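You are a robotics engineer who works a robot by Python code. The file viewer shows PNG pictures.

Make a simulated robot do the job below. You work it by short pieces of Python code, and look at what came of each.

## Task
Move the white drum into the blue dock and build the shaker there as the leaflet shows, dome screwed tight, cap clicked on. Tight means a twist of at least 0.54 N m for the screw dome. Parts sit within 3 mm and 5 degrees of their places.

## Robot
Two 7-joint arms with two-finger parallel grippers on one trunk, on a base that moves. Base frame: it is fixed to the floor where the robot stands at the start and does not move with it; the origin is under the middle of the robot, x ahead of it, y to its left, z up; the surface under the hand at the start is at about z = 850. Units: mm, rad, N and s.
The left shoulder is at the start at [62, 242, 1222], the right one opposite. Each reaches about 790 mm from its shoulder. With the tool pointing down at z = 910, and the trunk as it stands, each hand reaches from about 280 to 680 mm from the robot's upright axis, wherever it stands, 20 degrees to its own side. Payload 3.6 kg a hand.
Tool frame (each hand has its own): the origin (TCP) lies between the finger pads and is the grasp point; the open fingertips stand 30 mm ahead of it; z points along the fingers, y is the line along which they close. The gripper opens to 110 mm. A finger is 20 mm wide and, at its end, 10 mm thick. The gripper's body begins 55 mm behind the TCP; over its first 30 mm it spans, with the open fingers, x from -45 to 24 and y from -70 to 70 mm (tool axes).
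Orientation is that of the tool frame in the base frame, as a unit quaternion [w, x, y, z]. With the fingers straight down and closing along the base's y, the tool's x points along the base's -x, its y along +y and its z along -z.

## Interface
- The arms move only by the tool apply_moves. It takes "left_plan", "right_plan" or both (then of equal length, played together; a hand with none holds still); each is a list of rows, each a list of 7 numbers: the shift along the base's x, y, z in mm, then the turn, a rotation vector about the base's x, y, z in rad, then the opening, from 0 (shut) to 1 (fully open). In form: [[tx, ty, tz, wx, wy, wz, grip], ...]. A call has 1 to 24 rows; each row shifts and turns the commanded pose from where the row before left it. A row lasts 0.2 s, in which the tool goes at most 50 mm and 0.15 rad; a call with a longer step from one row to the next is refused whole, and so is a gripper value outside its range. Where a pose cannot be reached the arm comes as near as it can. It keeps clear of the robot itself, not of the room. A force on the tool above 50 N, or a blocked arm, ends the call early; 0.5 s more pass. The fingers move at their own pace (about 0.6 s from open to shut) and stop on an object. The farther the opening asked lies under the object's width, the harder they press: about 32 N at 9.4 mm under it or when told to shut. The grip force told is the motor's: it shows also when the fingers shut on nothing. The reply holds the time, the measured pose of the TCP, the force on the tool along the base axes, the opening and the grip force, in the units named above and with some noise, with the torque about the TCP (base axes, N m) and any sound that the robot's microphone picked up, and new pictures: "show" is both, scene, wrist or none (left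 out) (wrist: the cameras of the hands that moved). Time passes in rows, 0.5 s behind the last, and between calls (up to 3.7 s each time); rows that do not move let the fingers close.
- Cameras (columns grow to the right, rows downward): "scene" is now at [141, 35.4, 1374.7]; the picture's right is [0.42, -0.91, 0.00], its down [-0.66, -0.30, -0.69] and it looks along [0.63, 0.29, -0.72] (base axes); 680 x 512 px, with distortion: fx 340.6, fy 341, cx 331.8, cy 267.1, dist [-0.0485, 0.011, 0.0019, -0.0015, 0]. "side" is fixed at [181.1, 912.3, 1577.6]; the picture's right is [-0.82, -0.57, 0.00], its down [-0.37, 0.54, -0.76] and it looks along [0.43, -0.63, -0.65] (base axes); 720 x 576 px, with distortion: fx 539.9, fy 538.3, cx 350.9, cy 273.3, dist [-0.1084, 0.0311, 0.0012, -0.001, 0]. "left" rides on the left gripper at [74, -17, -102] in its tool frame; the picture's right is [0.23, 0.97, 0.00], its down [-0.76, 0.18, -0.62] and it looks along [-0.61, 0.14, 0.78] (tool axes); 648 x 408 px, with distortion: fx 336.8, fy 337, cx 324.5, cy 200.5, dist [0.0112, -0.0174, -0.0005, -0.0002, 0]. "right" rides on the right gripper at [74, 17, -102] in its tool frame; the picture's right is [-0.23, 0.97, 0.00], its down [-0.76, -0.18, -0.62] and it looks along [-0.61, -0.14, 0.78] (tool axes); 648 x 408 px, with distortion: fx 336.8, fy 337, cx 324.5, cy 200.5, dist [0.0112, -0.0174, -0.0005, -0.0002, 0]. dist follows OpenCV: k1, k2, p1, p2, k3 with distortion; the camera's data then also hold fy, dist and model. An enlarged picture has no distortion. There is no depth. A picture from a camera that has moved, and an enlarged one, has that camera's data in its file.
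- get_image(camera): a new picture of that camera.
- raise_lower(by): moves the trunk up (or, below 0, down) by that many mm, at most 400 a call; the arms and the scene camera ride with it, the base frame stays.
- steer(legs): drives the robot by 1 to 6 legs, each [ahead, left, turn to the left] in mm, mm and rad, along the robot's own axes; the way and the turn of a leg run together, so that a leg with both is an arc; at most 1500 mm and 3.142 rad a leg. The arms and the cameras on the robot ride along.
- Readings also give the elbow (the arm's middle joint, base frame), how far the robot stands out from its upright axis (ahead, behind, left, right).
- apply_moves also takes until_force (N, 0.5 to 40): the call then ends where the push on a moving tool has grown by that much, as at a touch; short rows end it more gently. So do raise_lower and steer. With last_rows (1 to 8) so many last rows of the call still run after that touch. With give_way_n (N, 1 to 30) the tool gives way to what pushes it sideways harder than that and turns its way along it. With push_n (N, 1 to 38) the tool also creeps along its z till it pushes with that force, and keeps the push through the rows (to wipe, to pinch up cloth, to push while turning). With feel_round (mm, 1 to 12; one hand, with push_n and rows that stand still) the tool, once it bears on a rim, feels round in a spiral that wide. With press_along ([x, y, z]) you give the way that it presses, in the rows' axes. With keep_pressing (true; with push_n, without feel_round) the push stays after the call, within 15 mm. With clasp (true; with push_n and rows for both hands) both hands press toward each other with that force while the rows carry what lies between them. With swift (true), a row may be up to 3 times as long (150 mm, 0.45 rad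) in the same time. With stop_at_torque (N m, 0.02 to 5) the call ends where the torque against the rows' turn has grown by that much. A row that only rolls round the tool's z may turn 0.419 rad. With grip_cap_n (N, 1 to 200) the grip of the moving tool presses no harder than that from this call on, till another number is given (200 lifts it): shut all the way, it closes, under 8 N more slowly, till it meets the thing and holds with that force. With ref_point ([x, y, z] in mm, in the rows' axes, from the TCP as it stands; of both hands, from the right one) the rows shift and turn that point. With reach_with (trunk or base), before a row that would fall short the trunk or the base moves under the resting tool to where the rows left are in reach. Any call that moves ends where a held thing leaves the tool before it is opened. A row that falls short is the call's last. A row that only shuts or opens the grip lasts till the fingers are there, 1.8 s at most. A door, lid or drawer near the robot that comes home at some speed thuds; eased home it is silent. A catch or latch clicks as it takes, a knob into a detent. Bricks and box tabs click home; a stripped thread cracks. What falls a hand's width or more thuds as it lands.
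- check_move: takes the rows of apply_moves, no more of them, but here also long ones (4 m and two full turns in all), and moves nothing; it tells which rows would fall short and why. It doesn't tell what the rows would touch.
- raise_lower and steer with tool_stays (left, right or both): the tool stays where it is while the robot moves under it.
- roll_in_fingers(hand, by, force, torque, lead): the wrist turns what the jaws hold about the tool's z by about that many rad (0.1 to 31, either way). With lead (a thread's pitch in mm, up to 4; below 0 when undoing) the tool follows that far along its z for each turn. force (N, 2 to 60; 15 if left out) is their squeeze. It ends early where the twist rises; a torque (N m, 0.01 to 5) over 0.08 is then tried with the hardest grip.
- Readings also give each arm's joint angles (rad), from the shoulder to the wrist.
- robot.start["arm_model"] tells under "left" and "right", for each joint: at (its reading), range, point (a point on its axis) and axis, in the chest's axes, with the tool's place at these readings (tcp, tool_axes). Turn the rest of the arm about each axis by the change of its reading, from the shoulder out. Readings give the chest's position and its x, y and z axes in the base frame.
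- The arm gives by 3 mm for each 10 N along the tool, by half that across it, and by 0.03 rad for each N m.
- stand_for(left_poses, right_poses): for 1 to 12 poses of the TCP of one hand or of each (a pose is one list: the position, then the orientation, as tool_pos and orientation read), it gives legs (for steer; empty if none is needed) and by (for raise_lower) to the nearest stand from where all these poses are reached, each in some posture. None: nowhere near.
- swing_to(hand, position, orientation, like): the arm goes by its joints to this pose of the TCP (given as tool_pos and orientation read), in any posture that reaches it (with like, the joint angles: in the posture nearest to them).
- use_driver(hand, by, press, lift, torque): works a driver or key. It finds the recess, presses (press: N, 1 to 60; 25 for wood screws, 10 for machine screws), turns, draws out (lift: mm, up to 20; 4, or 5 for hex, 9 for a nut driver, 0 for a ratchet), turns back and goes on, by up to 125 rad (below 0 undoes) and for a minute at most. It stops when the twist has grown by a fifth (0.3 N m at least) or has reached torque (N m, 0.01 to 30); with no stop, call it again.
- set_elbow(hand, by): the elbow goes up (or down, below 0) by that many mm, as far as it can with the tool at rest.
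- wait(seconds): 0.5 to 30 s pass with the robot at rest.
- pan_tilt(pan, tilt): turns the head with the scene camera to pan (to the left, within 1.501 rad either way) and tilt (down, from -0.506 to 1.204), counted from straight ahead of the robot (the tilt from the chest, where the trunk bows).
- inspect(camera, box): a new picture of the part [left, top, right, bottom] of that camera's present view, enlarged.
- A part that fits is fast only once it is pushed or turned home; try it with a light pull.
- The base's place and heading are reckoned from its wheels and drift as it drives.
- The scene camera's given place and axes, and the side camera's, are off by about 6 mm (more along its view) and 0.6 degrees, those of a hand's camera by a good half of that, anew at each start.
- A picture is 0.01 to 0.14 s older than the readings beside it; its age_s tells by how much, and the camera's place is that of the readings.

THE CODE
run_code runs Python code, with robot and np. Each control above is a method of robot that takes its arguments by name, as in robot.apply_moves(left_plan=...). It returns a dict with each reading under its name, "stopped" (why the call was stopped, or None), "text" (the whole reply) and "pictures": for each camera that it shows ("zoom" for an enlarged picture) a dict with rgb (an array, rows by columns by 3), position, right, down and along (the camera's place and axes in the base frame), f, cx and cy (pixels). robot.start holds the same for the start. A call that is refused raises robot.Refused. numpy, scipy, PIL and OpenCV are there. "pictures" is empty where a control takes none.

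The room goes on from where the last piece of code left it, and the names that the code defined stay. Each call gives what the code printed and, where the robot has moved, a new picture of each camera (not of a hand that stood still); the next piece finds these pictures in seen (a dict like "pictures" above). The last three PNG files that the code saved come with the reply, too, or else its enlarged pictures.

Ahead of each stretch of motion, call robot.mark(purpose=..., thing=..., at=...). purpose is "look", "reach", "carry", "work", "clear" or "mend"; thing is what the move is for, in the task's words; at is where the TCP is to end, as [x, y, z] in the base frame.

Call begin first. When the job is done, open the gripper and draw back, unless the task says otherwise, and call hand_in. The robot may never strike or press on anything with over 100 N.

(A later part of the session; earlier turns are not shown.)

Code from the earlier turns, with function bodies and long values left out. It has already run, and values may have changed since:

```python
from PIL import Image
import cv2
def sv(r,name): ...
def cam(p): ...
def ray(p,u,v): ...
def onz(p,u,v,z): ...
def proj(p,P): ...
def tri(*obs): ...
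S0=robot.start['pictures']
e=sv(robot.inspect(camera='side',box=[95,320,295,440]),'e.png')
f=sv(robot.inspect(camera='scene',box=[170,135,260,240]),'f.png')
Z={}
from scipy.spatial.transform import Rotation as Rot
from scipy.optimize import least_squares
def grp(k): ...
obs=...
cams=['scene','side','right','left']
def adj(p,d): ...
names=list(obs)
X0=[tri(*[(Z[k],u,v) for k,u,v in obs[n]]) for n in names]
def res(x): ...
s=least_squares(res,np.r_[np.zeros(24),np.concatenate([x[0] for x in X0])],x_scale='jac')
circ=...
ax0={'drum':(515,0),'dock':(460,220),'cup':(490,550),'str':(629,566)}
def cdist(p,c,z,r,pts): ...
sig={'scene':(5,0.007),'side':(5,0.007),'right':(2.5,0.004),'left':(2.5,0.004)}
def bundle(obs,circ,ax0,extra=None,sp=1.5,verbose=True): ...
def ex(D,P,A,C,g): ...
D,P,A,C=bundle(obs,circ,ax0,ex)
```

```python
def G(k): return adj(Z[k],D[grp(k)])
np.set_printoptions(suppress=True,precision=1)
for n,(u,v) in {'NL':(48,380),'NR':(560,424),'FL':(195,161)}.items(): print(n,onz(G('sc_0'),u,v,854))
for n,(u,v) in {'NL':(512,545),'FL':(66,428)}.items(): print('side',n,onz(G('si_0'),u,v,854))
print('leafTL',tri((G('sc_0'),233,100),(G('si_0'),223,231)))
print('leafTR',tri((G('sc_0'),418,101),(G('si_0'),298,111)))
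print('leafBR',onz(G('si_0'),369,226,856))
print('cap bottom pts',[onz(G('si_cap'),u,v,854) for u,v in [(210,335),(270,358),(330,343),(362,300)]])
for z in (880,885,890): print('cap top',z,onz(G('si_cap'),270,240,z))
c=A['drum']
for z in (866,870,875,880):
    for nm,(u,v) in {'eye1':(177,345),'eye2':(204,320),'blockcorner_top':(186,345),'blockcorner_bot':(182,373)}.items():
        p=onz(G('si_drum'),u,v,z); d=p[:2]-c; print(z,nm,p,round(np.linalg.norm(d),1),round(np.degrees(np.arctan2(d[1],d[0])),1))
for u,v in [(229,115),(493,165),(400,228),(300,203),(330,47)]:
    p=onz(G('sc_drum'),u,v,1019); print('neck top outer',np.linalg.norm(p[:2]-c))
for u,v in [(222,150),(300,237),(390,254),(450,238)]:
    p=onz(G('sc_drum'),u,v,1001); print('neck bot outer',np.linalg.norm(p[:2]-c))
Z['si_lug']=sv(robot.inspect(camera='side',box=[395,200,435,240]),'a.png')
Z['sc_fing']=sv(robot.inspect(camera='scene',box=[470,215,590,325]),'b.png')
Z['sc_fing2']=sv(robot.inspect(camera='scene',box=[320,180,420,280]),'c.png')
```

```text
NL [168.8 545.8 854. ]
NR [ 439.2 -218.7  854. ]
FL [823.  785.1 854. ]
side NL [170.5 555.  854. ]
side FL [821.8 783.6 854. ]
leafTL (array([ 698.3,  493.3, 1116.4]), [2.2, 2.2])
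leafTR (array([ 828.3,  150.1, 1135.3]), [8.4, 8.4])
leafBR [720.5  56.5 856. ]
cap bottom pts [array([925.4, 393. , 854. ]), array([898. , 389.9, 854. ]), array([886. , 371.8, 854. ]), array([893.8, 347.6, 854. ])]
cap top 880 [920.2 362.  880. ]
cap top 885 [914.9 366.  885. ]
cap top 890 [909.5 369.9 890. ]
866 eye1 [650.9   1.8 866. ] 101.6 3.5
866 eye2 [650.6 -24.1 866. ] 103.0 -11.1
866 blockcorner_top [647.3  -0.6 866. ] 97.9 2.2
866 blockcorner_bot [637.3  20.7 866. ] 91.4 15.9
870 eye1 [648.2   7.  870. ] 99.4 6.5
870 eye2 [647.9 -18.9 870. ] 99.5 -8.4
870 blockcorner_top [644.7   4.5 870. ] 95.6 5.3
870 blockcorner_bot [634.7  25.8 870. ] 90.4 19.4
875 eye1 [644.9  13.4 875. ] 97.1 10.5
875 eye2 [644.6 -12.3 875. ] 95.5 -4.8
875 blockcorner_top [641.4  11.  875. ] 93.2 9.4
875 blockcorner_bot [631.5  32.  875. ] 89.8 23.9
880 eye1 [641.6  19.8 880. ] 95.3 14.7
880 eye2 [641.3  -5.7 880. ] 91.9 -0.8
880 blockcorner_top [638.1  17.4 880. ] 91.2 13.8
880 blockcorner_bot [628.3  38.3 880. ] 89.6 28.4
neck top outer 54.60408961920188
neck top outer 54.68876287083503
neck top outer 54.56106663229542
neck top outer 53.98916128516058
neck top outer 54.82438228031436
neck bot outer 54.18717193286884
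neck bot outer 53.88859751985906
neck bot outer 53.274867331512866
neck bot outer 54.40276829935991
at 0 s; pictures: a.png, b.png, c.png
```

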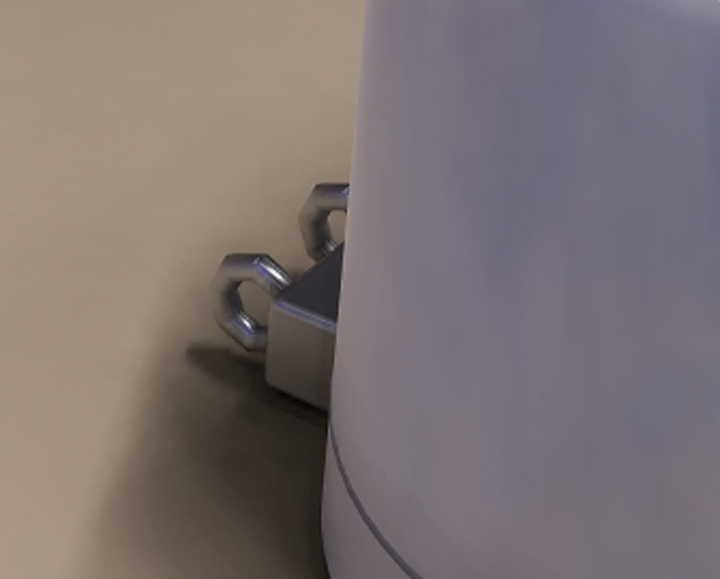

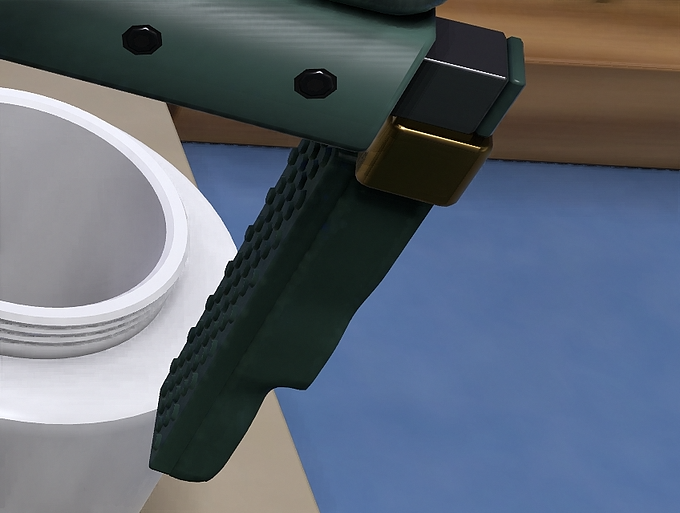

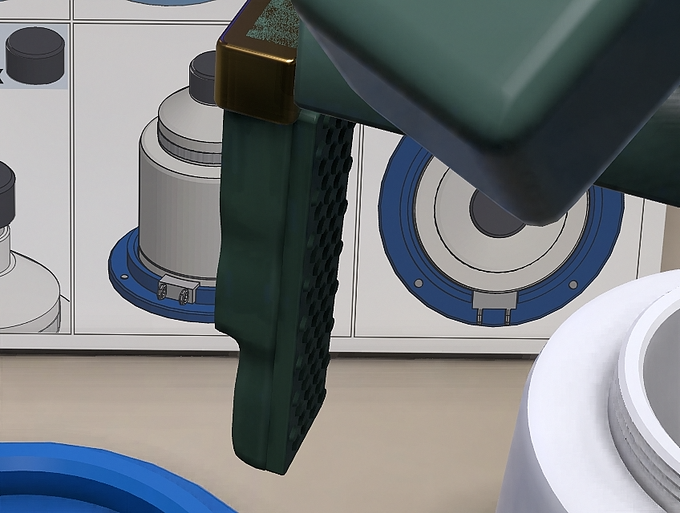

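```python
def onplane(p,u,v,P0,n):
    o,d=ray(p,u,v); return o+d*((np.array(P0)-o)@n)/(d@n)
T=np.array([346.2,32.6,1181.7])
g=G('sc_fing')
for uv in [(150,466),(205,481),(222,470),(245,440),(268,392),(305,389),(335,350),(356,312),(400,255),(432,207),(455,205),(490,140),(360,180),(335,145),(240,290)]:
    print(uv,onplane(g,*uv,T+[-10,0,0],np.array([1,0,0]))-T)
g=G('sc_fing2')
for uv in [(284,474),(245,463),(233,440),(240,335),(217,328),(220,230),(222,110),(217,100),(217,45),(316,115)]:
    print(uv,onplane(g,*uv,T+[-10,0,0],np.array([1,0,0]))-T)
def quat(yaw):
    # tool pointing down, turned by yaw (rad) about base z from the start pose
    q=(Rot.from_rotvec([0,0,yaw])*Rot.from_quat([0,1,0,0])).as_quat()
    return [q[3],q[0],q[1],q[2]]
def pose(p,yawdeg): return list(map(float,p))+list(map(float,quat(np.radians(yawdeg))))
dock=np.r_[A['dock'],0]
for yaw in (0,45,90,135,-45,-90):
    r=robot.check_move(right_plan=[[549.5-346.2,-4.3-32.6,1100-1181.7,0,0,np.radians(yaw),0.4],[0,0,-100,0,0,0,0.4],[0,0,40,0,0,0,1],[465.7-549.5,222.2+4.3,0,0,0,np.radians(-159.3),1],[0,0,-28,0,0,0,1]])
    print(yaw,r['text'])
```

```text
(150, 466) [-10.  -57.7 -26.6]
(205, 481) [-10.  -66.5 -25.9]
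(222, 470) [-10.  -67.8 -21.9]
(245, 440) [-10.  -68.3 -13.1]
(268, 392) [-10.  -67.2  -0.8]
(305, 389) [-10.  -71.5   2.3]
(335, 350) [-10.  -71.9  12.1]
(356, 312) [-10.  -71.3  20.7]
(400, 255) [-10.  -71.9  33.4]
(432, 207) [-10.  -71.8  43.1]
(455, 205) [-10.  -74.1  44.5]
(490, 140) [-10.  -73.   56.2]
(360, 180) [-10.  -62.1  44.4]
(335, 145) [-10.  -56.9  49.1]
(240, 290) [-10.  -55.8  18.4]
(284, 474) [-10.   54.8 -26.9]
(245, 463) [-10.   62.1 -27.3]
(233, 440) [-10.   64.6 -22.6]
(240, 335) [-10.   64.5   2.1]
(217, 328) [-10.   68.5   2.1]
(220, 230) [-10.   68.8  22.6]
(222, 110) [-10.   69.4  44.8]
(217, 100) [-10.   70.2  46.3]
(217, 45) [-10.   70.6  55.5]
(316, 115) [-10.   55.1  48.2]
0 right hand would fall short: row 4, 5 (row 4: joint 2 at its end (1 is at the shoulder); short by 71.0 mm and 0.82 rad; no clear posture reaches the last pose from here; it does with the base 71.0 mm ahead and 71.0 to the left; it does with the tool turned by [0.471, -0.209, 0.0] rad about the base axes; with reach_with the robot looks for a place from which the rows are in reach)
45 right hand would fall short: row 1, 2, 3, 4, 5 (row 1: joint 7 at its end (1 is at the shoulder); short by 73.0 mm and 0.279 rad; no clear posture reaches the last pose from here; it does with the base 71.0 mm ahead and 71.0 to the left; it does with the tool turned by [0.471, -0.209, 0.0] rad about the base axes; with reach_with the robot looks for a place from which the rows are in reach)
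90 right hand would fall short: row 1, 2, 3, 4, 5 (row 1: joint 7 at its end (1 is at the shoulder); short by 126.0 mm and 0.89 rad; no clear posture reaches the last pose from here; it does with the base 71.0 mm ahead and 71.0 to the left; it does with the tool turned by [0.471, -0.209, 0.0] rad about the base axes; with reach_with the robot looks for a place from which the rows are in reach)
135 right hand would fall short: row 1, 2, 3, 4, 5 (row 1: joint 7 at its end (1 is at the shoulder); short by 152.0 mm and 1.606 rad; no clear posture reaches the last pose from here; it does with the base 71.0 mm ahead and 71.0 to the left; it does with the tool turned by [0.471, -0.209, 0.0] rad about the base axes; with reach_with the robot looks for a place from which the rows are in reach)
-45 right hand would fall short: row 4, 5 (row 4: joint 2 at its end (1 is at the shoulder); short by 71.0 mm and 0.82 rad; no clear posture reaches the last pose from here; it does with the base 71.0 mm ahead and 71.0 to the left; it does with the tool turned by [0.471, -0.209, 0.0] rad about the base axes; with reach_with the robot looks for a place from which the rows are in reach)
-90 right hand would fall short: row 4, 5 (row 4: joint 2 at its end (1 is at the shoulder); short by 71.0 mm and 0.82 rad; no clear posture reaches the last pose from here; it does with the base 71.0 mm ahead and 71.0 to the left; it does with the tool turned by [0.192, -0.489, 0.0] rad about the base axes; with reach_with the robot looks for a place from which the rows are in reach)
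at 0 s; pictures: scene, side
```

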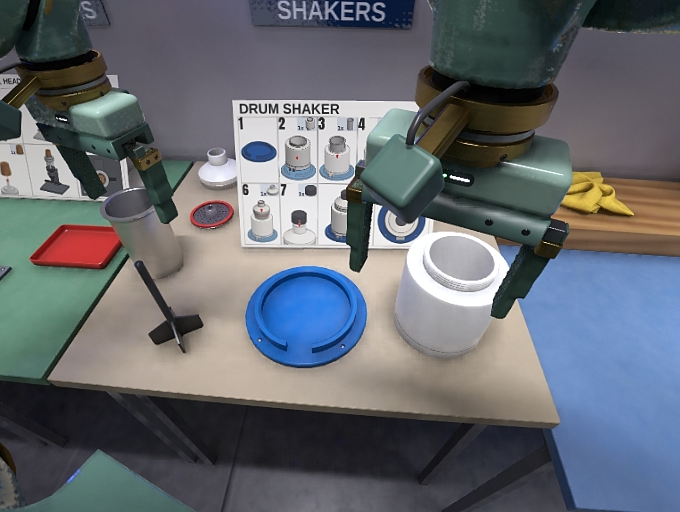

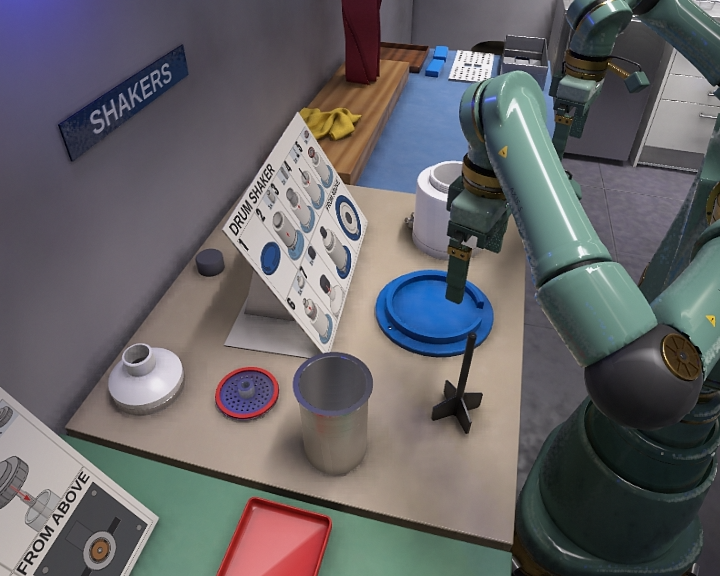

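```python
th=np.radians(19.4); nvec=np.array([np.cos(th),np.sin(th),0]); tvec=np.array([-np.sin(th),np.cos(th),0])
def nt(p): return np.round([np.dot(p[:2],nvec[:2]),np.dot(p[:2],tvec[:2])],0)
tests={'cap':[pose([913,366,890],20)],'dome':[pose([778,648,935],20)],'str':[pose([627,566,895],20)],'cup':[pose([451,564,1000],20),pose([451,564,1200],20)],
'drum':[pose([549,-4,1000],20),pose([466,222,1020],20-159)],'dock_hi':[pose([466,222,1220],20)]}
for k,v in tests.items():
    for h in ('left','right'):
        r=robot.stand_for(**{h+'_poses':v}); print(k,h,r['text'])
sv(robot.inspect(camera='side',box=[480,180,720,576]),'a.png')
sv(robot.inspect(camera='scene',box=[0,350,680,512]),'b.png');
```

```text
cap left legs: [[225.0, 75.0, 0.0], [0.0, 0.0, -1.047]]
by: 0.0
cap right legs: [[225.0, 75.0, 0.0], [0.0, 0.0, 1.571]]
by: 0.0
dome left legs: [[150.0, 225.0, 0.0], [0.0, 0.0, -0.524]]
by: 0.0
dome right legs: [[75.0, 300.0, 0.0], [0.0, 0.0, 1.571]]
by: -100.0
str left legs: [[150.0, 150.0, 0.0]]
by: 0.0
str right legs: [[75.0, 225.0, 0.0], [0.0, 0.0, 1.047]]
by: -100.0
cup left legs: [[75.0, 0.0, 0.0]]
by: 0.0
cup right legs: [[0.0, 375.0, 0.0], [0.0, 0.0, 0.524]]
by: 0.0
drum left legs: [[75.0, 0.0, 0.0]]
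by: 0.0
drum right legs: [[150.0, 75.0, 0.0]]
by: 0.0
dock_hi left legs: []
by: 0.0
dock_hi right legs: [[150.0, 150.0, 0.0]]
by: 0.0
at 0 s; pictures: scene, side, a.png, b.png
```

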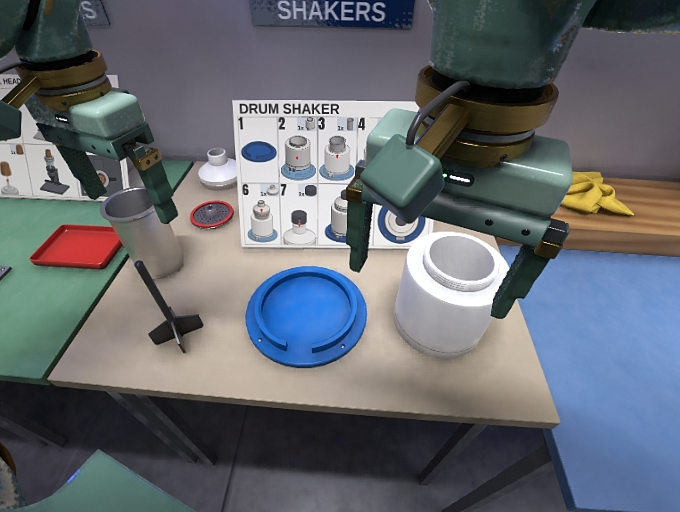

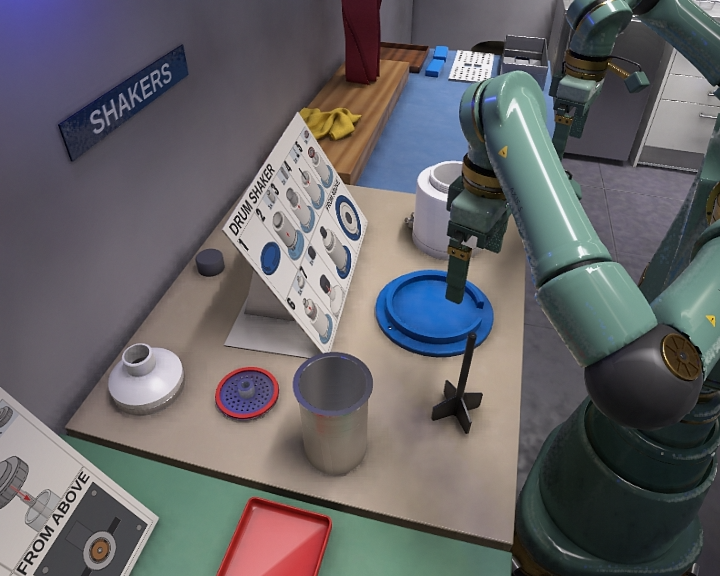

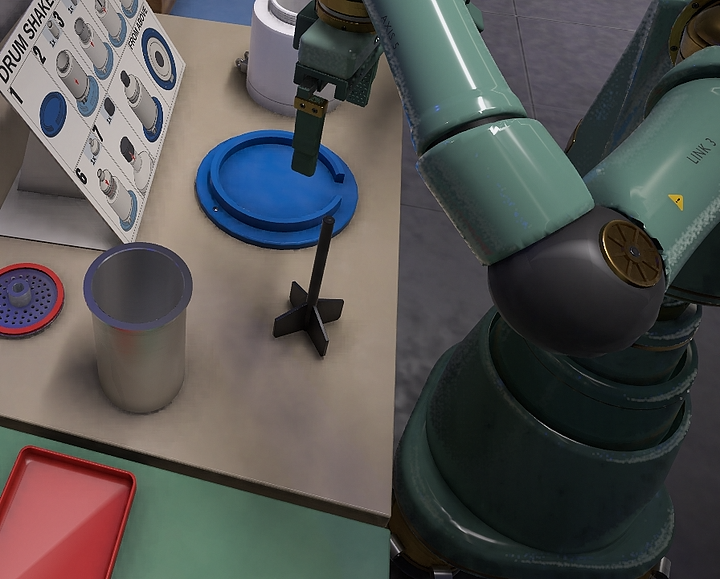

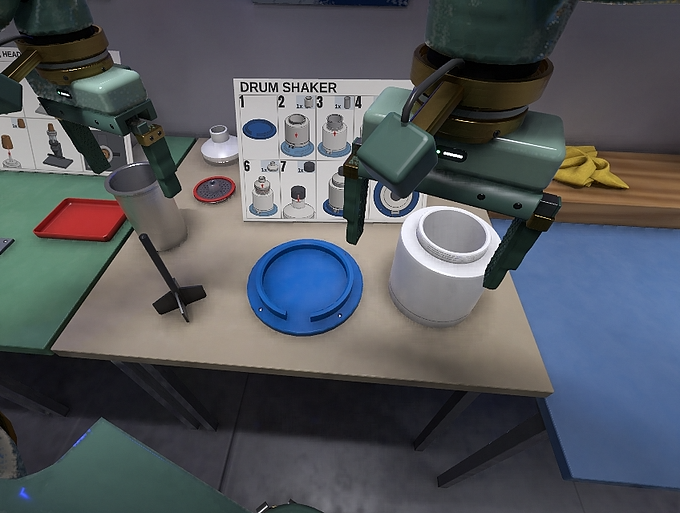

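```python
g=G('si_0')
im=cv2.resize(S0['side']['rgb'],None,fx=2,fy=2,interpolation=cv2.INTER_CUBIC)
def drawc(im,g,c,z,r,col=(255,255,0),s=1):
    a=np.linspace(0,2*np.pi,120); pts=proj(g,np.c_[c[0]+r*np.cos(a),c[1]+r*np.sin(a),np.full_like(a,z)])
    for p in pts: cv2.circle(im,(int(round((p[0]+.5)*s-.5)),int(round((p[1]+.5)*s-.5))),1,col,-1)
drawc(im,g,(0,0),200,260,s=2); drawc(im,g,(0,0),500,160,(255,0,0),s=2); drawc(im,g,(0,0),850,100,(0,255,255),s=2)
Image.fromarray(im[300:,900:]).save('a.png')
for uv in [(650,292),(668,250),(700,185),(588,400),(565,425),(525,475),(700,410),(700,530)]:
    print(uv,[onplane(g,*uv,[0,y,0],np.array([0,1,0])) for y in (-80,0,80)])
g=G('sc_0')
for uv in [(212,463),(420,483),(446,498),(62,444)]:
    p=onz(g,*uv,0); print('leg foot',p,nt(p))
sv(robot.inspect(camera='side',box=[570,150,720,330]),'b.png');
sv(robot.inspect(camera='side',box=[500,380,720,576]),'c.png');
```

```text
(650, 292) [array([122.4, -80. , 852.4]), array([127. ,   0. , 910.7]), array([131.5,  80. , 969.1])]
(668, 250) [array([124.9, -80. , 960.7]), array([ 129.2,    0. , 1010.3]), array([ 133.6,   80. , 1059.9])]
(700, 185) [array([ 120.8,  -80. , 1107.7]), array([ 125.5,    0. , 1145.5]), array([ 130.2,   80. , 1183.2])]
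(588, 400) [array([142.9, -80. , 472.6]), array([145.8,  -0. , 561.5]), array([148.8,  80. , 650.5])]
(565, 425) [array([167.8, -80. , 342.3]), array([168.7,   0. , 441.7]), array([169.6,  80. , 541.1])]
(525, 475) [array([211.7, -80. ,  32.3]), array([209.1,   0. , 156.7]), array([206.5,  80. , 281. ])]
(700, 410) [array([-79.6, -80. , 597.5]), array([-58.8,   0. , 676.3]), array([-37.9,  80. , 755.2])]
(700, 530) [array([-251.1,  -80. ,  188.2]), array([-216.5,    0. ,  300. ]), array([-181.8,   80. ,  411.8])]
leg foot [256.8 549.    0. ] [425. 433.]
leg foot [ 505.9 -158.     0. ] [ 425. -317.]
leg foot [ 497.4 -252.5    0. ] [ 385. -403.]
leg foot [  65.  1108.1    0. ] [ 429. 1024.]
at 0 s; pictures: a.png, b.png, c.png
```

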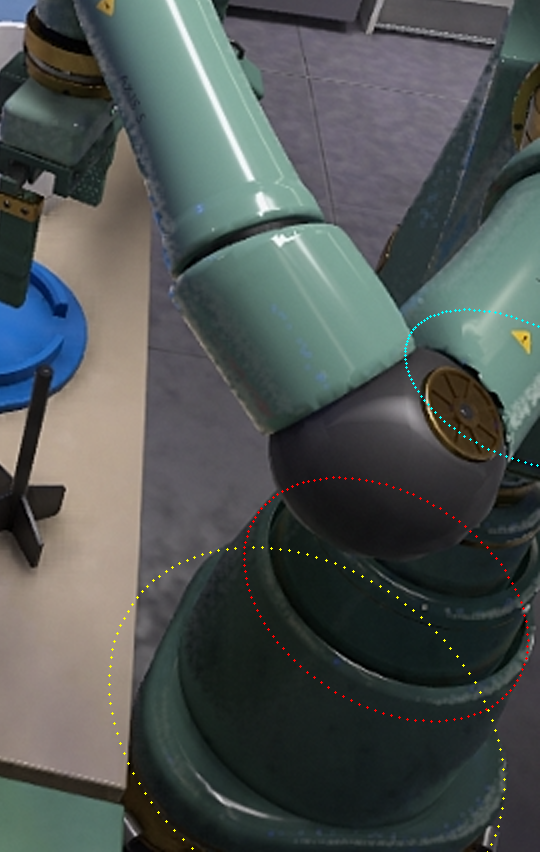

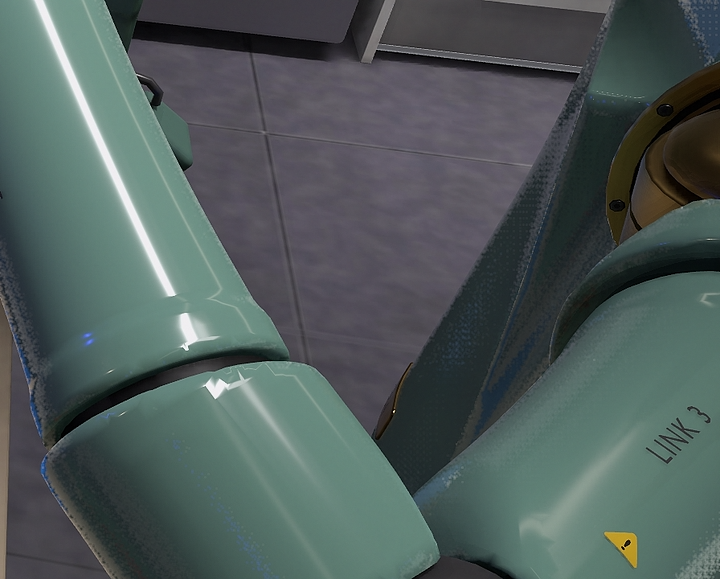

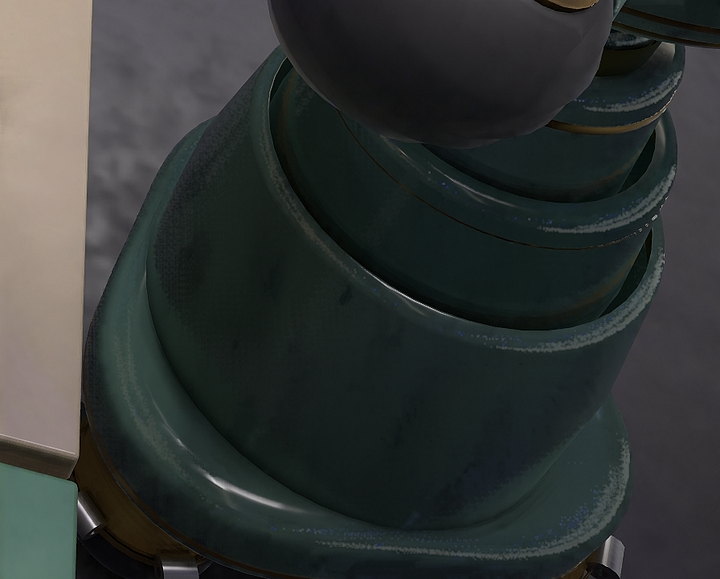

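```python
AM=robot.start['arm_model']
def rod(a,t):
    K=np.array([[0,-a[2],a[1]],[a[2],0,-a[0]],[-a[1],a[0],0]]); return np.eye(3)+np.sin(t)*K+(1-np.cos(t))*K@K
MD={h:dict(at=np.array(AM[h]['at']),rng=np.array(AM[h]['range']),pt=np.array(AM[h]['point']),ax=np.array([np.array(a)/np.linalg.norm(a) for a in AM[h]['axis']]),tcp=np.array(AM[h]['tcp']),R=np.array(AM[h]['tool_axes']).T) for h in AM}
def fk(h,q):
    m=MD[h]; R=np.eye(3); t=np.zeros(3); pts=[];axs=[]
    for i in range(7):
        p=R@m['pt'][i]+t; pts.append(p); axs.append(R@m['ax'][i])
        Ri=rod(m['ax'][i],q[i]-m['at'][i]); t=t+R@(m['pt'][i]-Ri@m['pt'][i]); R=R@Ri
    return R@m['tcp']+t,R@m['R'],np.array(pts),np.array(axs)
CH0=(np.array([42.0,0.5,1224.5]),np.array(robot.start['chest axes']).T)
def chest(x,y,hd,dz=0,ch=CH0):
    R=rod([0,0,1],hd); return R@(ch[0]+[0,0,dz])+[x,y,0],R@ch[1]
def Rdown(yawdeg): return rod([0,0,1],np.radians(yawdeg))@np.diag([-1.,1,-1])
def ik(h,ch,p,R,q0,it=60,null=0.0):
    m=MD[h]; pc=ch[1].T@(np.array(p,float)-ch[0]); Rc=ch[1].T@R; q=np.array(q0,float)
    lo,hi=m['rng'][:,0]+0.03,m['rng'][:,1]-0.03
    for k in range(it):
        t,Rt,pts,axs=fk(h,q)
        e=np.r_[(pc-t)/300,Rot.from_matrix(Rc@Rt.T).as_rotvec()]
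        if np.linalg.norm(e)<1e-4: break
        J=np.r_[np.cross(axs,t-pts).T/300,axs.T]
        dq=J.T@np.linalg.solve(J@J.T+1e-3*np.eye(6),e)
        fr=~(((q<=lo)&(dq<0))|((q>=hi)&(dq>0)))
        if not fr.all():
            J2=J*fr; dq=J2.T@np.linalg.solve(J2@J2.T+1e-3*np.eye(6),e)
        dq*=min(1,0.4/np.abs(dq).max()); q=np.clip(q+dq,lo,hi)
    t,Rt,pts,axs=fk(h,q)
    return q,np.linalg.norm(e),pts@ch[1].T+ch[0]
def W(n,t,z=0): return n*nvec+t*tvec+[0,0,z]
np.set_printoptions(precision=2)
for h in ('left','right'):
    q=MD[h]['at'].copy(); q[3]=0.035; t,R,pts,axs=fk(h,q); print(h,np.linalg.norm(pts[5]-pts[1]))
    t,R,pts,axs=fk(h,np.zeros(7)); print(t,R,pts,axs)
# check_move as seen from another stand: poses are mapped into the present stand
def cur(r=None):
    r=r or LAST; return r
LAST=robot.start
def Rq(q): return Rot.from_quat([q[1],q[2],q[3],q[0]]).as_matrix()
def chk(h,poses,stand=None,dz=0):
    x0,y0,h0=LAST['robot x, y, heading']
    p=np.array(LAST[h+'_tool_pos'],float); R=Rq(LAST[h+'_orientation']); rows=[]
    for P,Rn in poses:
        P=np.array(P,float)
        if stand is not None:
            M=rod([0,0,1],h0-stand[2]); P=M@(P-[stand[0],stand[1],dz])+[x0,y0,0]; Rn=M@Rn
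        rows.append(list(P-p)+list(Rot.from_matrix(Rn@R.T).as_rotvec())+[1.0]); p,R=P,Rn
    return robot.check_move(**{h+'_plan':[[float(x) for x in r] for r in rows]})['text']
def ST(n,t,hrel): p=W(n,t); return (p[0],p[1],th+np.radians(hrel))
dr=np.r_[A['drum'],0]; dk=np.r_[A['dock'],0]; cu=np.r_[A['cup'],0]; pd=np.array([329.1,405.8,0]); st=np.r_[A['str'],0]; dm=np.array([777.8,647.8,0]); cp=np.array([913,366,0.])
zz=lambda p,z: np.array([p[0],p[1],z],float)
for s in [ST(120,60,0),ST(170,60,0),ST(170,0,0),ST(120,0,0),ST(170,100,-15)]:
  for dz in (0,100):
    print('stand',nt(s),round(np.degrees(s[2])),dz)
    y0=np.degrees(s[2])
    print(' R drum',chk('right',[(zz(dr,1080),Rdown(y0+20)),(zz(dr,1000),Rdown(y0+20)),(zz(dr,1040),Rdown(y0+20)),(zz((dr+dk)/2,1040),Rdown(y0-60)),(zz(dk,1040),Rdown(y0-139)),(zz(dk,1010),Rdown(y0-139))],s,dz)[:150])
    print(' L',chk('left',[(zz(cu,1080),Rdown(y0)),(zz(cu,990),Rdown(y0)),(zz(cu,1185),Rdown(y0)),(zz(dk,1185),Rdown(y0-30)),(zz(dk,1010),Rdown(y0-30)),(zz(dk,1100),Rdown(y0-30)),(zz(pd,1040),Rdown(y0-30)),(zz(pd,1235),Rdown(y0-30)),(zz(dk,1235),Rdown(y0-30)),(zz(dk,1060),Rdown(y0-30)),(zz(st,1000),Rdown(y0)),(zz(st,890),Rdown(y0))],s,dz)[:150])
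```

```text
left 600.8824772547513
[  19.81  241.56 -789.74] [[-1. -0.  0.]
 [-0.  1.  0.]
 [-0.  0. -1.]] [[  19.4   173.4     0.2 ]
 [  19.49  241.5     0.22]
 [  19.45  241.44  -93.4 ]
 [  48.7   241.54 -311.71]
 [  19.6   241.54 -403.91]
 [  19.72  241.57 -599.73]
 [  19.67  241.57 -654.71]] [[ 0.   -1.   -0.  ]
 [ 1.   -0.    0.  ]
 [-0.   -0.    1.  ]
 [ 0.   -1.   -0.  ]
 [-0.   -0.    1.  ]
 [-0.   -0.87  0.5 ]
 [-0.   -0.    1.  ]]
right 600.9320061471645
[  19.79 -241.91 -789.82] [[-1.  0.  0.]
 [ 0.  1.  0.]
 [-0.  0. -1.]] [[  19.4  -173.9     0.2 ]
 [  19.41 -242.      0.18]
 [  19.38 -241.95  -93.46]
 [  48.7  -241.94 -311.81]
 [  19.55 -241.96 -403.94]
 [  19.63 -241.97 -599.82]
 [  19.69 -241.95 -654.8 ]] [[ 0.   -1.   -0.  ]
 [-1.    0.   -0.  ]
 [ 0.    0.   -1.  ]
 [-0.   -1.   -0.  ]
 [ 0.    0.   -1.  ]
 [ 0.   -0.87 -0.5 ]
 [ 0.    0.   -1.  ]]
stand [120.  60.] 19 0
 R drum every row is in reach
 L left hand would fall short: row 4, 5, 6, 7, 8, 9, 10, 11, 12 (row 4: the arm would meet the other arm; short by 96.0 mm and 0.14 rad; the last pose is
stand [120.  60.] 19 100
 R drum every row is in reach
 L left hand would fall short: row 4, 5, 6, 7, 8, 9, 10, 11, 12 (row 4: the arm would meet the other arm; short by 109.0 mm and 0.175 rad; the last pose 
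stand [170.  60.] 19 0
 R drum every row is in reach
 L left hand would fall short: row 4, 5, 6, 7, 8, 9, 10, 11, 12 (row 4: the arm would meet the other arm; short by 124.0 mm and 0.192 rad; another postur
stand [170.  60.] 19 100
 R drum every row is in reach
 L left hand would fall short: row 4, 5, 6, 7, 8, 9, 10, 11, 12 (row 4: the arm would meet the other arm; short by 150.0 mm and 0.227 rad; another postur
stand [170.  -0.] 19 0
 R drum every row is in reach
 L left hand would fall short: row 4, 5, 6, 7, 8, 9, 10, 11 (row 4: the arm would meet the other arm; short by 72.0 mm and 0.105 rad; another posture of 
stand [170.  -0.] 19 100
 R drum every row is in reach
 L left hand would fall short: row 4, 5, 6, 7, 8, 9, 10, 11, 12 (row 4: the arm would meet the other arm; short by 99.0 mm and 0.14 rad; another posture 
stand [120.  -0.] 19 0
 R drum every row is in reach
 L left hand would fall short: row 4, 5, 6, 7, 8, 9, 10, 11, 12 (row 4: the arm would meet the other arm; short by 44.0 mm and 0.07 rad; the last pose is
stand [120.  -0.] 19 100
 R drum every row is in reach
 L left hand would fall short: row 4, 5, 6, 7, 9, 10, 11, 12 (row 4: the arm would meet the other arm; short by 62.0 mm and 0.087 rad; the last pose is i
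stand [170. 100.] 4 0
 R drum every row is in reach
 L left hand would fall short: row 4, 5, 6, 7, 8, 9, 10, 11, 12 (row 4: the arm would meet the other arm; short by 85.0 mm and 0.122 rad; another posture
stand [170. 100.] 4 100
 R drum every row is in reach
 L left hand would fall short: row 4, 5, 6, 7, 8, 9, 10, 11 (row 4: the arm would meet the other arm; short by 99.0 mm and 0.14 rad; another posture of t
at 0 s; pictures: scene, side
```

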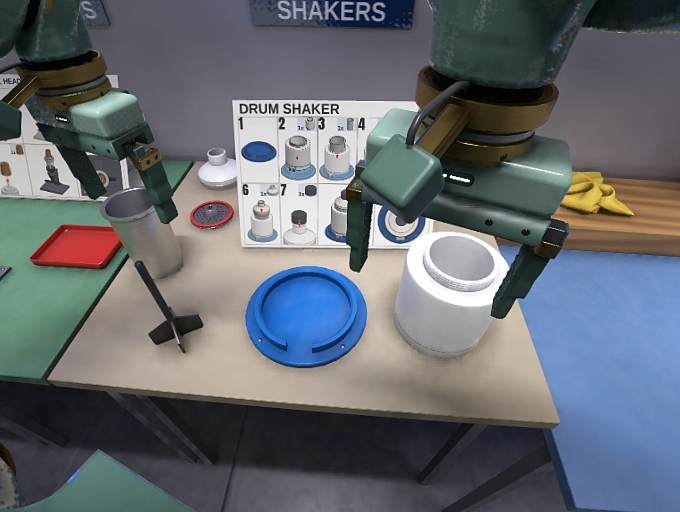

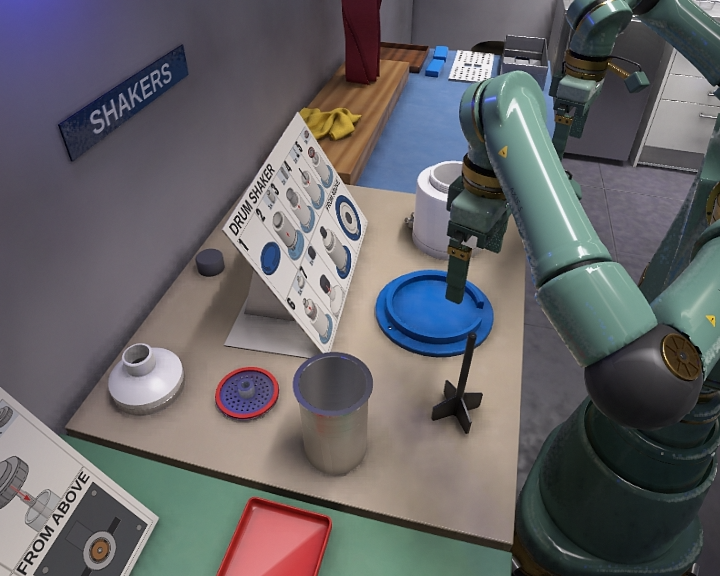

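```python
print('leaf',nt(np.array([698.3,493.3])),nt(np.array([563.4,434.9])),nt(np.array([720.5,56.5])))
print(tri((G('si_cap'),343,88),(G('sc_0'),233,100)))
print('TR',onplane(G('si_0'),298,111,W(822,0,1116),nvec),nt(onplane(G('si_0'),298,111,W(822,0,1116),nvec)))
LE=np.array([W(675+(822-675)*a,t,854+(1118-854)*a) for a in np.linspace(0,1,14) for t in np.linspace(-190,232,22)])
def segd(P,a,b):
    d=b-a; s=np.clip((P-a)@d/(d@d),0,1); return np.linalg.norm(P-a-s[:,None]*d,axis=1).min()
def clear(pts,tcp):
    return min(segd(LE,pts[1],pts[3])-55,segd(LE,pts[3],pts[5])-50,segd(LE,pts[5],tcp)-60)
rng=np.random.default_rng(0)
def sols(h,s,dz,p,R,n=14):
    ch=chest(*s,dz); out=[]; m=MD[h]
    for i in range(n):
        q0=m['at']+rng.normal(0,0.6,7) if i<n//2 else rng.uniform(m['rng'][:,0],m['rng'][:,1])
        q,e,pts=ik(h,ch,p,R,np.clip(q0,m['rng'][:,0],m['rng'][:,1]))
        if e<2e-3: out.append((clear(pts,np.array(p)),q,pts))
    return sorted(out,key=lambda x:-x[0])
import time;t0=time.time()
for s in [ST(190,60,-45),ST(190,60,-60),ST(190,0,-60),ST(190,60,-75),ST(190,0,-45),ST(170,60,-70),ST(190,120,-75),ST(190,120,-45)]:
    o=sols('left',s,0,zz(cp,900),Rdown(19.4)); o2=sols('left',s,0,zz(dm,935),Rdown(19.4+20),8)
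    print(nt(s),round(np.degrees(s[2]-th)),'cap',[(round(c),np.round(q,1).tolist(),int(p[3][2])) for c,q,p in o[:2]],'dome',len(o2))
print(time.time()-t0)
```

```text
leaf [823. 233.] [676. 223.] [ 698. -186.]
(array([ 699.89,  493.85, 1116.91]), [1.1, 1.1])
TR [ 810.69  172.61 1156.6 ] [ 822. -106.]
[190.  60.] -45 cap [] dome 6
[190.  60.] -60 cap [(-1, [1.8, 1.2, -2.4, 0.8, 2.5, -1.3, 0.9], 1212), (-17, [1.4, 1.2, -1.7, 0.8, 2.2, -1.4, 1.0], 1184)] dome 7
[190.   0.] -60 cap [(16, [-1.1, 2.1, -0.2, 0.9, -0.4, 1.0, 3.0], 1249), (8, [-1.1, 1.9, 0.3, 0.9, 2.7, -1.1, 0.7], 1233)] dome 7
[190.  60.] -75 cap [(23, [-0.8, 2.0, -0.6, 1.0, -2.8, -1.0, 0.3], 1262), (12, [-0.0, 1.7, -0.8, 1.0, 2.6, -1.1, 0.7], 1238)] dome 5
[190.   0.] -45 cap [(-32, [1.5, 0.8, -1.8, 0.4, 2.3, -1.5, 0.8], 1164), (-33, [1.5, 0.8, -1.7, 0.4, 2.3, -1.5, 0.8], 1162)] dome 5
[170.  60.] -70 cap [(-11, [1.6, 1.4, -2.2, 0.7, 2.5, -1.3, 0.8], 1200), (-16, [1.4, 1.4, -1.8, 0.7, 2.4, -1.4, 0.8], 1192)] dome 7
[190. 120.] -75 cap [(16, [-1.1, 2.1, -0.6, 0.9, 0.1, 1.0, 2.8], 1250), (16, [-1.1, 2.1, -0.6, 0.9, 0.1, 1.0, 2.8], 1250)] dome 6
[190. 120.] -45 cap [] dome 8
4.0819995403289795
at 0 s; pictures: none, as the robot has not moved
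```

```python
Z['si_col']=sv(robot.inspect(camera='side',box=[500,380,720,576]),'c.png')
g=G('si_col')
for nm,pts in {'s1':[(262,100),(320,265),(450,345),(550,352),(640,315),(666,260)],'s2':[(345,130),(430,207),(560,246),(650,225),(678,160)],'s3':[(560,122),(620,132),(670,103),(685,60)],'s1bot':[(147,270),(200,400),(330,510),(430,530),(560,480),(610,400)]}.items():
    s=least_squares(lambda x:cdist(g,np.array([x[2],0.]),x[0],x[1],pts),[600,130,0]); print(nm,s.x,s.fun.round(1))
Z['si_leafT']=sv(robot.inspect(camera='side',box=[200,100,340,260]),'a.png')
Z['si_wall']=sv(robot.inspect(camera='side',box=[40,200,340,450]),'b.png')
# top edge of leaflet: level line through TL
TL=np.array([699.9,493.9,1116.9])
p=onz(G('si_0'),298,111,1117); print('TR',p,nt(p))
p=onz(G('sc_0'),400,100.5,1117); print('top edge scene',p,nt(p))
for uv in [(227,343),(300,355),(243,305)]:
    p=onz(G('si_0'),*uv,855); print('stand',p,nt(p))
```

```text
s1 [519.35 152.13  -4.88] [-2.9  5.2  3.4 -5.8 -2.5  4.6]
s2 [626.45 128.59   3.91] [-0.5  1.3 -1.3  0.6 -0.1]
s3 [-132777.36  251265.64 -249330.98] [ 16.3 -20.1 -14.9  18.8]
s1bot [304.66 195.79  -1.5 ] [ -4.2   1.4   8.   -0.2 -11.1   9.4]
TR [ 870.19  102.78 1117.  ] [ 855. -192.]
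top edge scene [ 840.72  190.55 1117.  ] [ 856. -100.]
stand [735.92 502.53 855.  ] [861. 230.]
stand [609.43 450.14 855.  ] [724. 222.]
stand [780.22 412.76 855.  ] [873. 130.]
at 0 s; pictures: c.png, a.png, b.png
```

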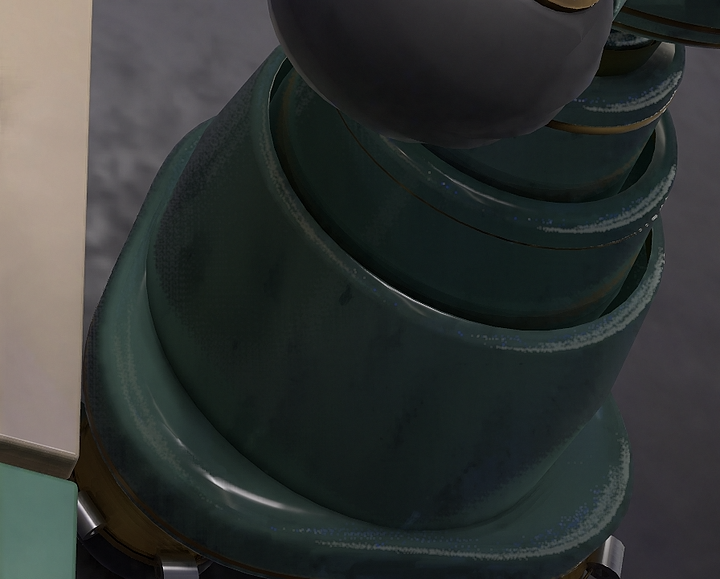

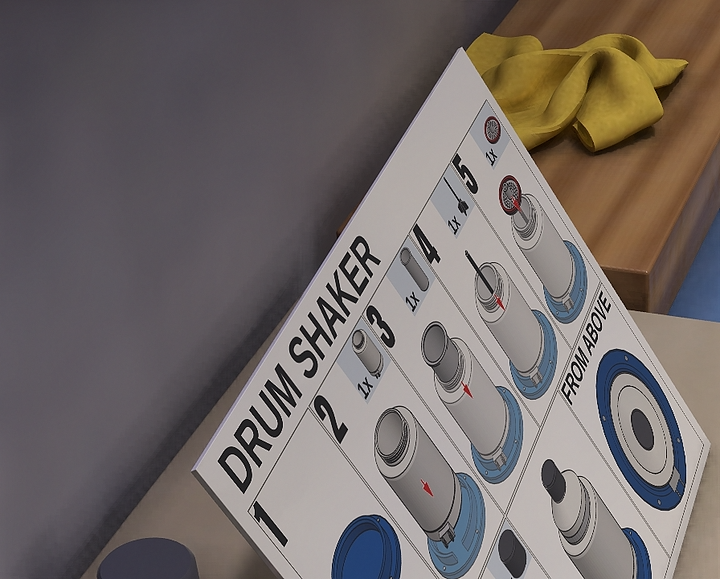

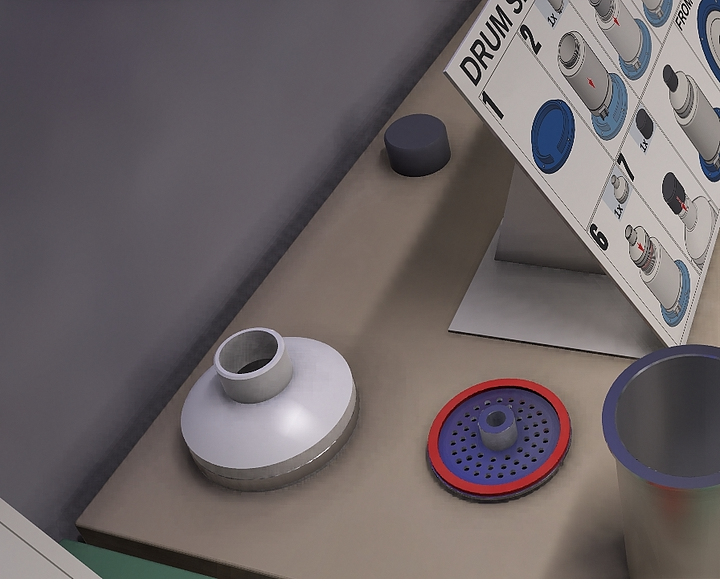

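```python
def mkrows(h,poses,stand=None,dz=0):
    x0,y0,h0=LAST['robot x, y, heading']
    p=np.array(LAST[h+'_tool_pos'],float); R=Rq(LAST[h+'_orientation']); rows=[]
    for ps in poses:
        if ps is None: rows.append([0,0,0,0,0,0,1.]); continue
        P,Rn=ps; P=np.array(P,float)
        if stand is not None:
            M=rod([0,0,1],h0-stand[2]); P=M@(P-[stand[0],stand[1],dz])+[x0,y0,0]; Rn=M@Rn
        rows.append([float(x) for x in list(P-p)+list(Rot.from_matrix(Rn@R.T).as_rotvec())+[1.0]]); p,R=P,Rn
    return rows
def chk2(L,R,stand=None,dz=0):
    n=max(len(L),len(R)); L=L+[None]*(n-len(L)); R=R+[None]*(n-len(R))
    return robot.check_move(left_plan=mkrows('left',L,stand,dz),right_plan=mkrows('right',R,stand,dz))['text']
for s in [ST(145,50,-5),ST(130,30,-8),ST(150,70,0)]:
  for dz in (0,):
    y0=np.degrees(s[2]); print('stand',nt(s),round(y0),dz)
    Rr=[(zz(dr,1080),Rdown(y0+20)),(zz(dr,1000),Rdown(y0+20)),(zz(dr,1040),Rdown(y0+20)),(zz((dr+dk)/2,1040),Rdown(y0-60)),(zz(dk,1040),Rdown(y0-139)),(zz(dk,1010),Rdown(y0-139)),(zz(dk,1100),Rdown(y0-139)),(W(480,-250,1120),Rdown(y0-90))]
    print(' R drum',chk2([None],Rr,s,dz)[:250])
    park=[(W(480,-250,1120),Rdown(y0-60))]
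    for yw in (0,-30,-60):
        print(' L cup',yw,chk2([None,(zz(cu,1080),Rdown(y0+yw)),(zz(cu,990),Rdown(y0+yw)),(zz(cu,1185),Rdown(y0+yw)),(zz(dk,1185),Rdown(y0+yw)),(zz(dk,1010),Rdown(y0+yw)),(zz(dk,1100),Rdown(y0+yw)),(zz(pd,1100),Rdown(y0+yw)),(zz(pd,1040),Rdown(y0+yw)),(zz(pd,1150),Rdown(y0+yw)),(zz((pd+dk)/2,1235),Rdown(y0+yw)),(zz(dk,1235),Rdown(y0+yw)),(zz(dk,1060),Rdown(y0+yw)),(zz(dk,1120),Rdown(y0+yw)),(zz(st,1050),Rdown(y0+yw)),(zz(st,895),Rdown(y0+yw))],park,s,dz)[:250])
```

```text
stand [145.  50.] 14 0
 R drum every row is in reach
 L cup 0 left hand would fall short: row 8, 9, 10, 11 (row 8: joint 4 at its end (1 is at the shoulder); short by 31.0 mm and 0.0 rad; another posture of the arm reaches the last pose; with reach_with the robot looks for a place from which the rows are in rea
 L cup -30 left hand would fall short: row 8, 9, 10, 11 (row 8: joint 4 at its end (1 is at the shoulder); short by 31.0 mm and 0.0 rad; another posture of the arm reaches the last pose; with reach_with the robot looks for a place from which the rows are in rea
 L cup -60 left hand would fall short: row 8, 9, 10, 11, 12 (row 8: joint 4 at its end (1 is at the shoulder); short by 29.0 mm and 0.0 rad; another posture of the arm reaches the last pose; with reach_with the robot looks for a place from which the rows are in
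stand [130.  30.] 11 0
 R drum every row is in reach
 L cup 0 left hand would fall short: row 8, 9, 10, 11, 12 (row 8: joint 4 at its end (1 is at the shoulder); short by 34.0 mm and 0.0 rad; another posture of the arm reaches the last pose; with reach_with the robot looks for a place from which the rows are in
 L cup -30 left hand would fall short: row 8, 9, 10, 11, 12 (row 8: joint 4 at its end (1 is at the shoulder); short by 34.0 mm and 0.0 rad; another posture of the arm reaches the last pose; with reach_with the robot looks for a place from which the rows are in
 L cup -60 left hand would fall short: row 8, 9, 10, 11, 12 (row 8: joint 4 at its end (1 is at the shoulder); short by 31.0 mm and 0.0 rad; another posture of the arm reaches the last pose; with reach_with the robot looks for a place from which the rows are in
stand [150.  70.] 19 0
 R drum every row is in reach
 L cup 0 left hand would fall short: row 9 (row 9: joint 4 at its end (1 is at the shoulder); short by 20.0 mm and 0.0 rad; another posture of the arm reaches the last pose; with reach_with the robot looks for a place from which the rows are in reach)
 L cup -30 left hand would fall short: row 9 (row 9: joint 4 at its end (1 is at the shoulder); short by 20.0 mm and 0.0 rad; another posture of the arm reaches the last pose; with reach_with the robot looks for a place from which the rows are in reach)
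 L cup -60 left hand would fall short: row 9 (row 9: joint 4 at its end (1 is at the shoulder); short by 31.0 mm and 0.0 rad; another posture of the arm reaches the last pose; with reach_with the robot looks for a place from which the rows are in reach)
at 0 s; pictures: scene, side
```

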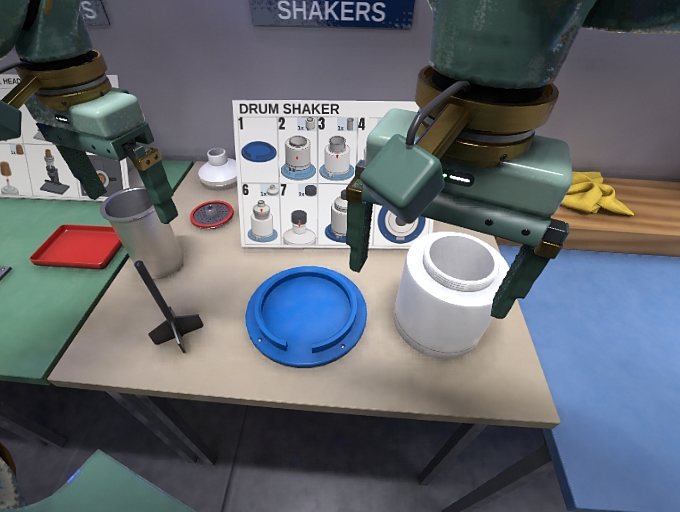

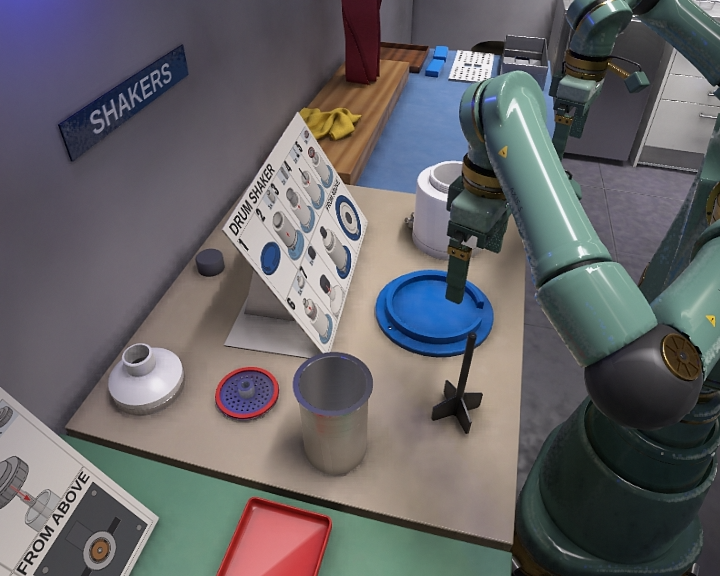

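```python
def leg_to(s):
    x0,y0,h0=LAST['robot x, y, heading']; a=s[2]-h0
    d=rod([0,0,1],-h0)[:2,:2]@np.array([s[0]-x0,s[1]-y0])
    V=np.eye(2) if abs(a)<1e-6 else np.array([[np.sin(a),-(1-np.cos(a))],[1-np.cos(a),np.sin(a)]])/a
    v=np.linalg.solve(V,d); return [float(v[0]),float(v[1]),float(a)]
def rep(r,h=None):
    global LAST
    LAST=r
    print('t',r['time_s'],'stopped:',r['stopped'])
    for hh in ([h] if h else ['left','right']):
        R=Rq(r[hh+'_orientation']); yaw=np.degrees(np.arctan2(-R[1,0],-R[0,0]))
        print(hh,r[hh+'_tool_pos'],'yaw %.1f'%yaw,'z',np.round(R[:,2],3).tolist(),'F',r[hh+'_contact_force'],'T',r[hh+'_wrist_torque'],'gap',r[hh+'_finger_gap'],'grip',r[hh+'_grasp_force'],'elb',r[hh+'_elbow'],'q',r[hh+'_joint angles'])
    known=('time_s','left_','right_','trunk travel','robot x','stands out','chest','head pan')
    for l in r['text'].split('\n'):
        if not l.startswith(known) or 'mean' in l: print('  >',l)
    print('base',r['robot x, y, heading'],'chest',r['chest position'])
    return r
s1=ST(105,50,0); lg=leg_to(s1); print(lg)
robot.mark(purpose='reach',thing='white drum',at=[549.5,-4.3,984])
r=rep(robot.steer(legs=[lg]))
r=rep(robot.pan_tilt(pan=0.1,tilt=0.92))
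```

```text
[96.1889999894977, 70.79724654935185, 0.3395938748868999]
t 2.0 stopped: None
left [283.2, 568.5, 1152.7] yaw 19.3 z [-0.002, -0.0, -1.0] F [-0.4, -0.5, -0.3] T [-0.01, 0.0, 0.03] gap 109.8 grip 0.1 elb [29.4, 643.9, 1224.6] q [1.503, 1.405, -0.934, 2.114, 2.855, -2.599, 1.81]
right [396.9, 230.7, 1182.3] yaw 19.3 z [-0.002, -0.0, -1.0] F [0.2, 0.2, 0.5] T [-0.02, 0.0, -0.02] gap 109.9 grip 0.0 elb [486.9, -45.9, 1363.6] q [2.161, 0.141, -1.559, 1.782, -1.696, 1.88, -2.103]
base [81.4, 84.6, 0.337] chest [119.3, 99.3, 1223.4]
t 3.2 stopped: None
left [283.0, 567.4, 1153.5] yaw 19.3 z [-0.002, -0.0, -1.0] F [0.0, 0.3, -0.2] T [-0.01, 0.0, -0.02] gap 109.8 grip 0.2 elb [29.4, 643.9, 1224.6] q [1.503, 1.405, -0.934, 2.114, 2.855, -2.599, 1.81]
right [395.6, 229.6, 1180.8] yaw 19.3 z [-0.0, 0.002, -1.0] F [1.0, -0.3, -0.3] T [-0.01, 0.01, 0.02] gap 109.9 grip 0.1 elb [486.9, -45.9, 1363.6] q [2.161, 0.141, -1.559, 1.782, -1.696, 1.88, -2.105]
base [81.3, 84.3, 0.337] chest [120.2, 97.6, 1223.0]
at 3 s; pictures: scene, right, left, side
```

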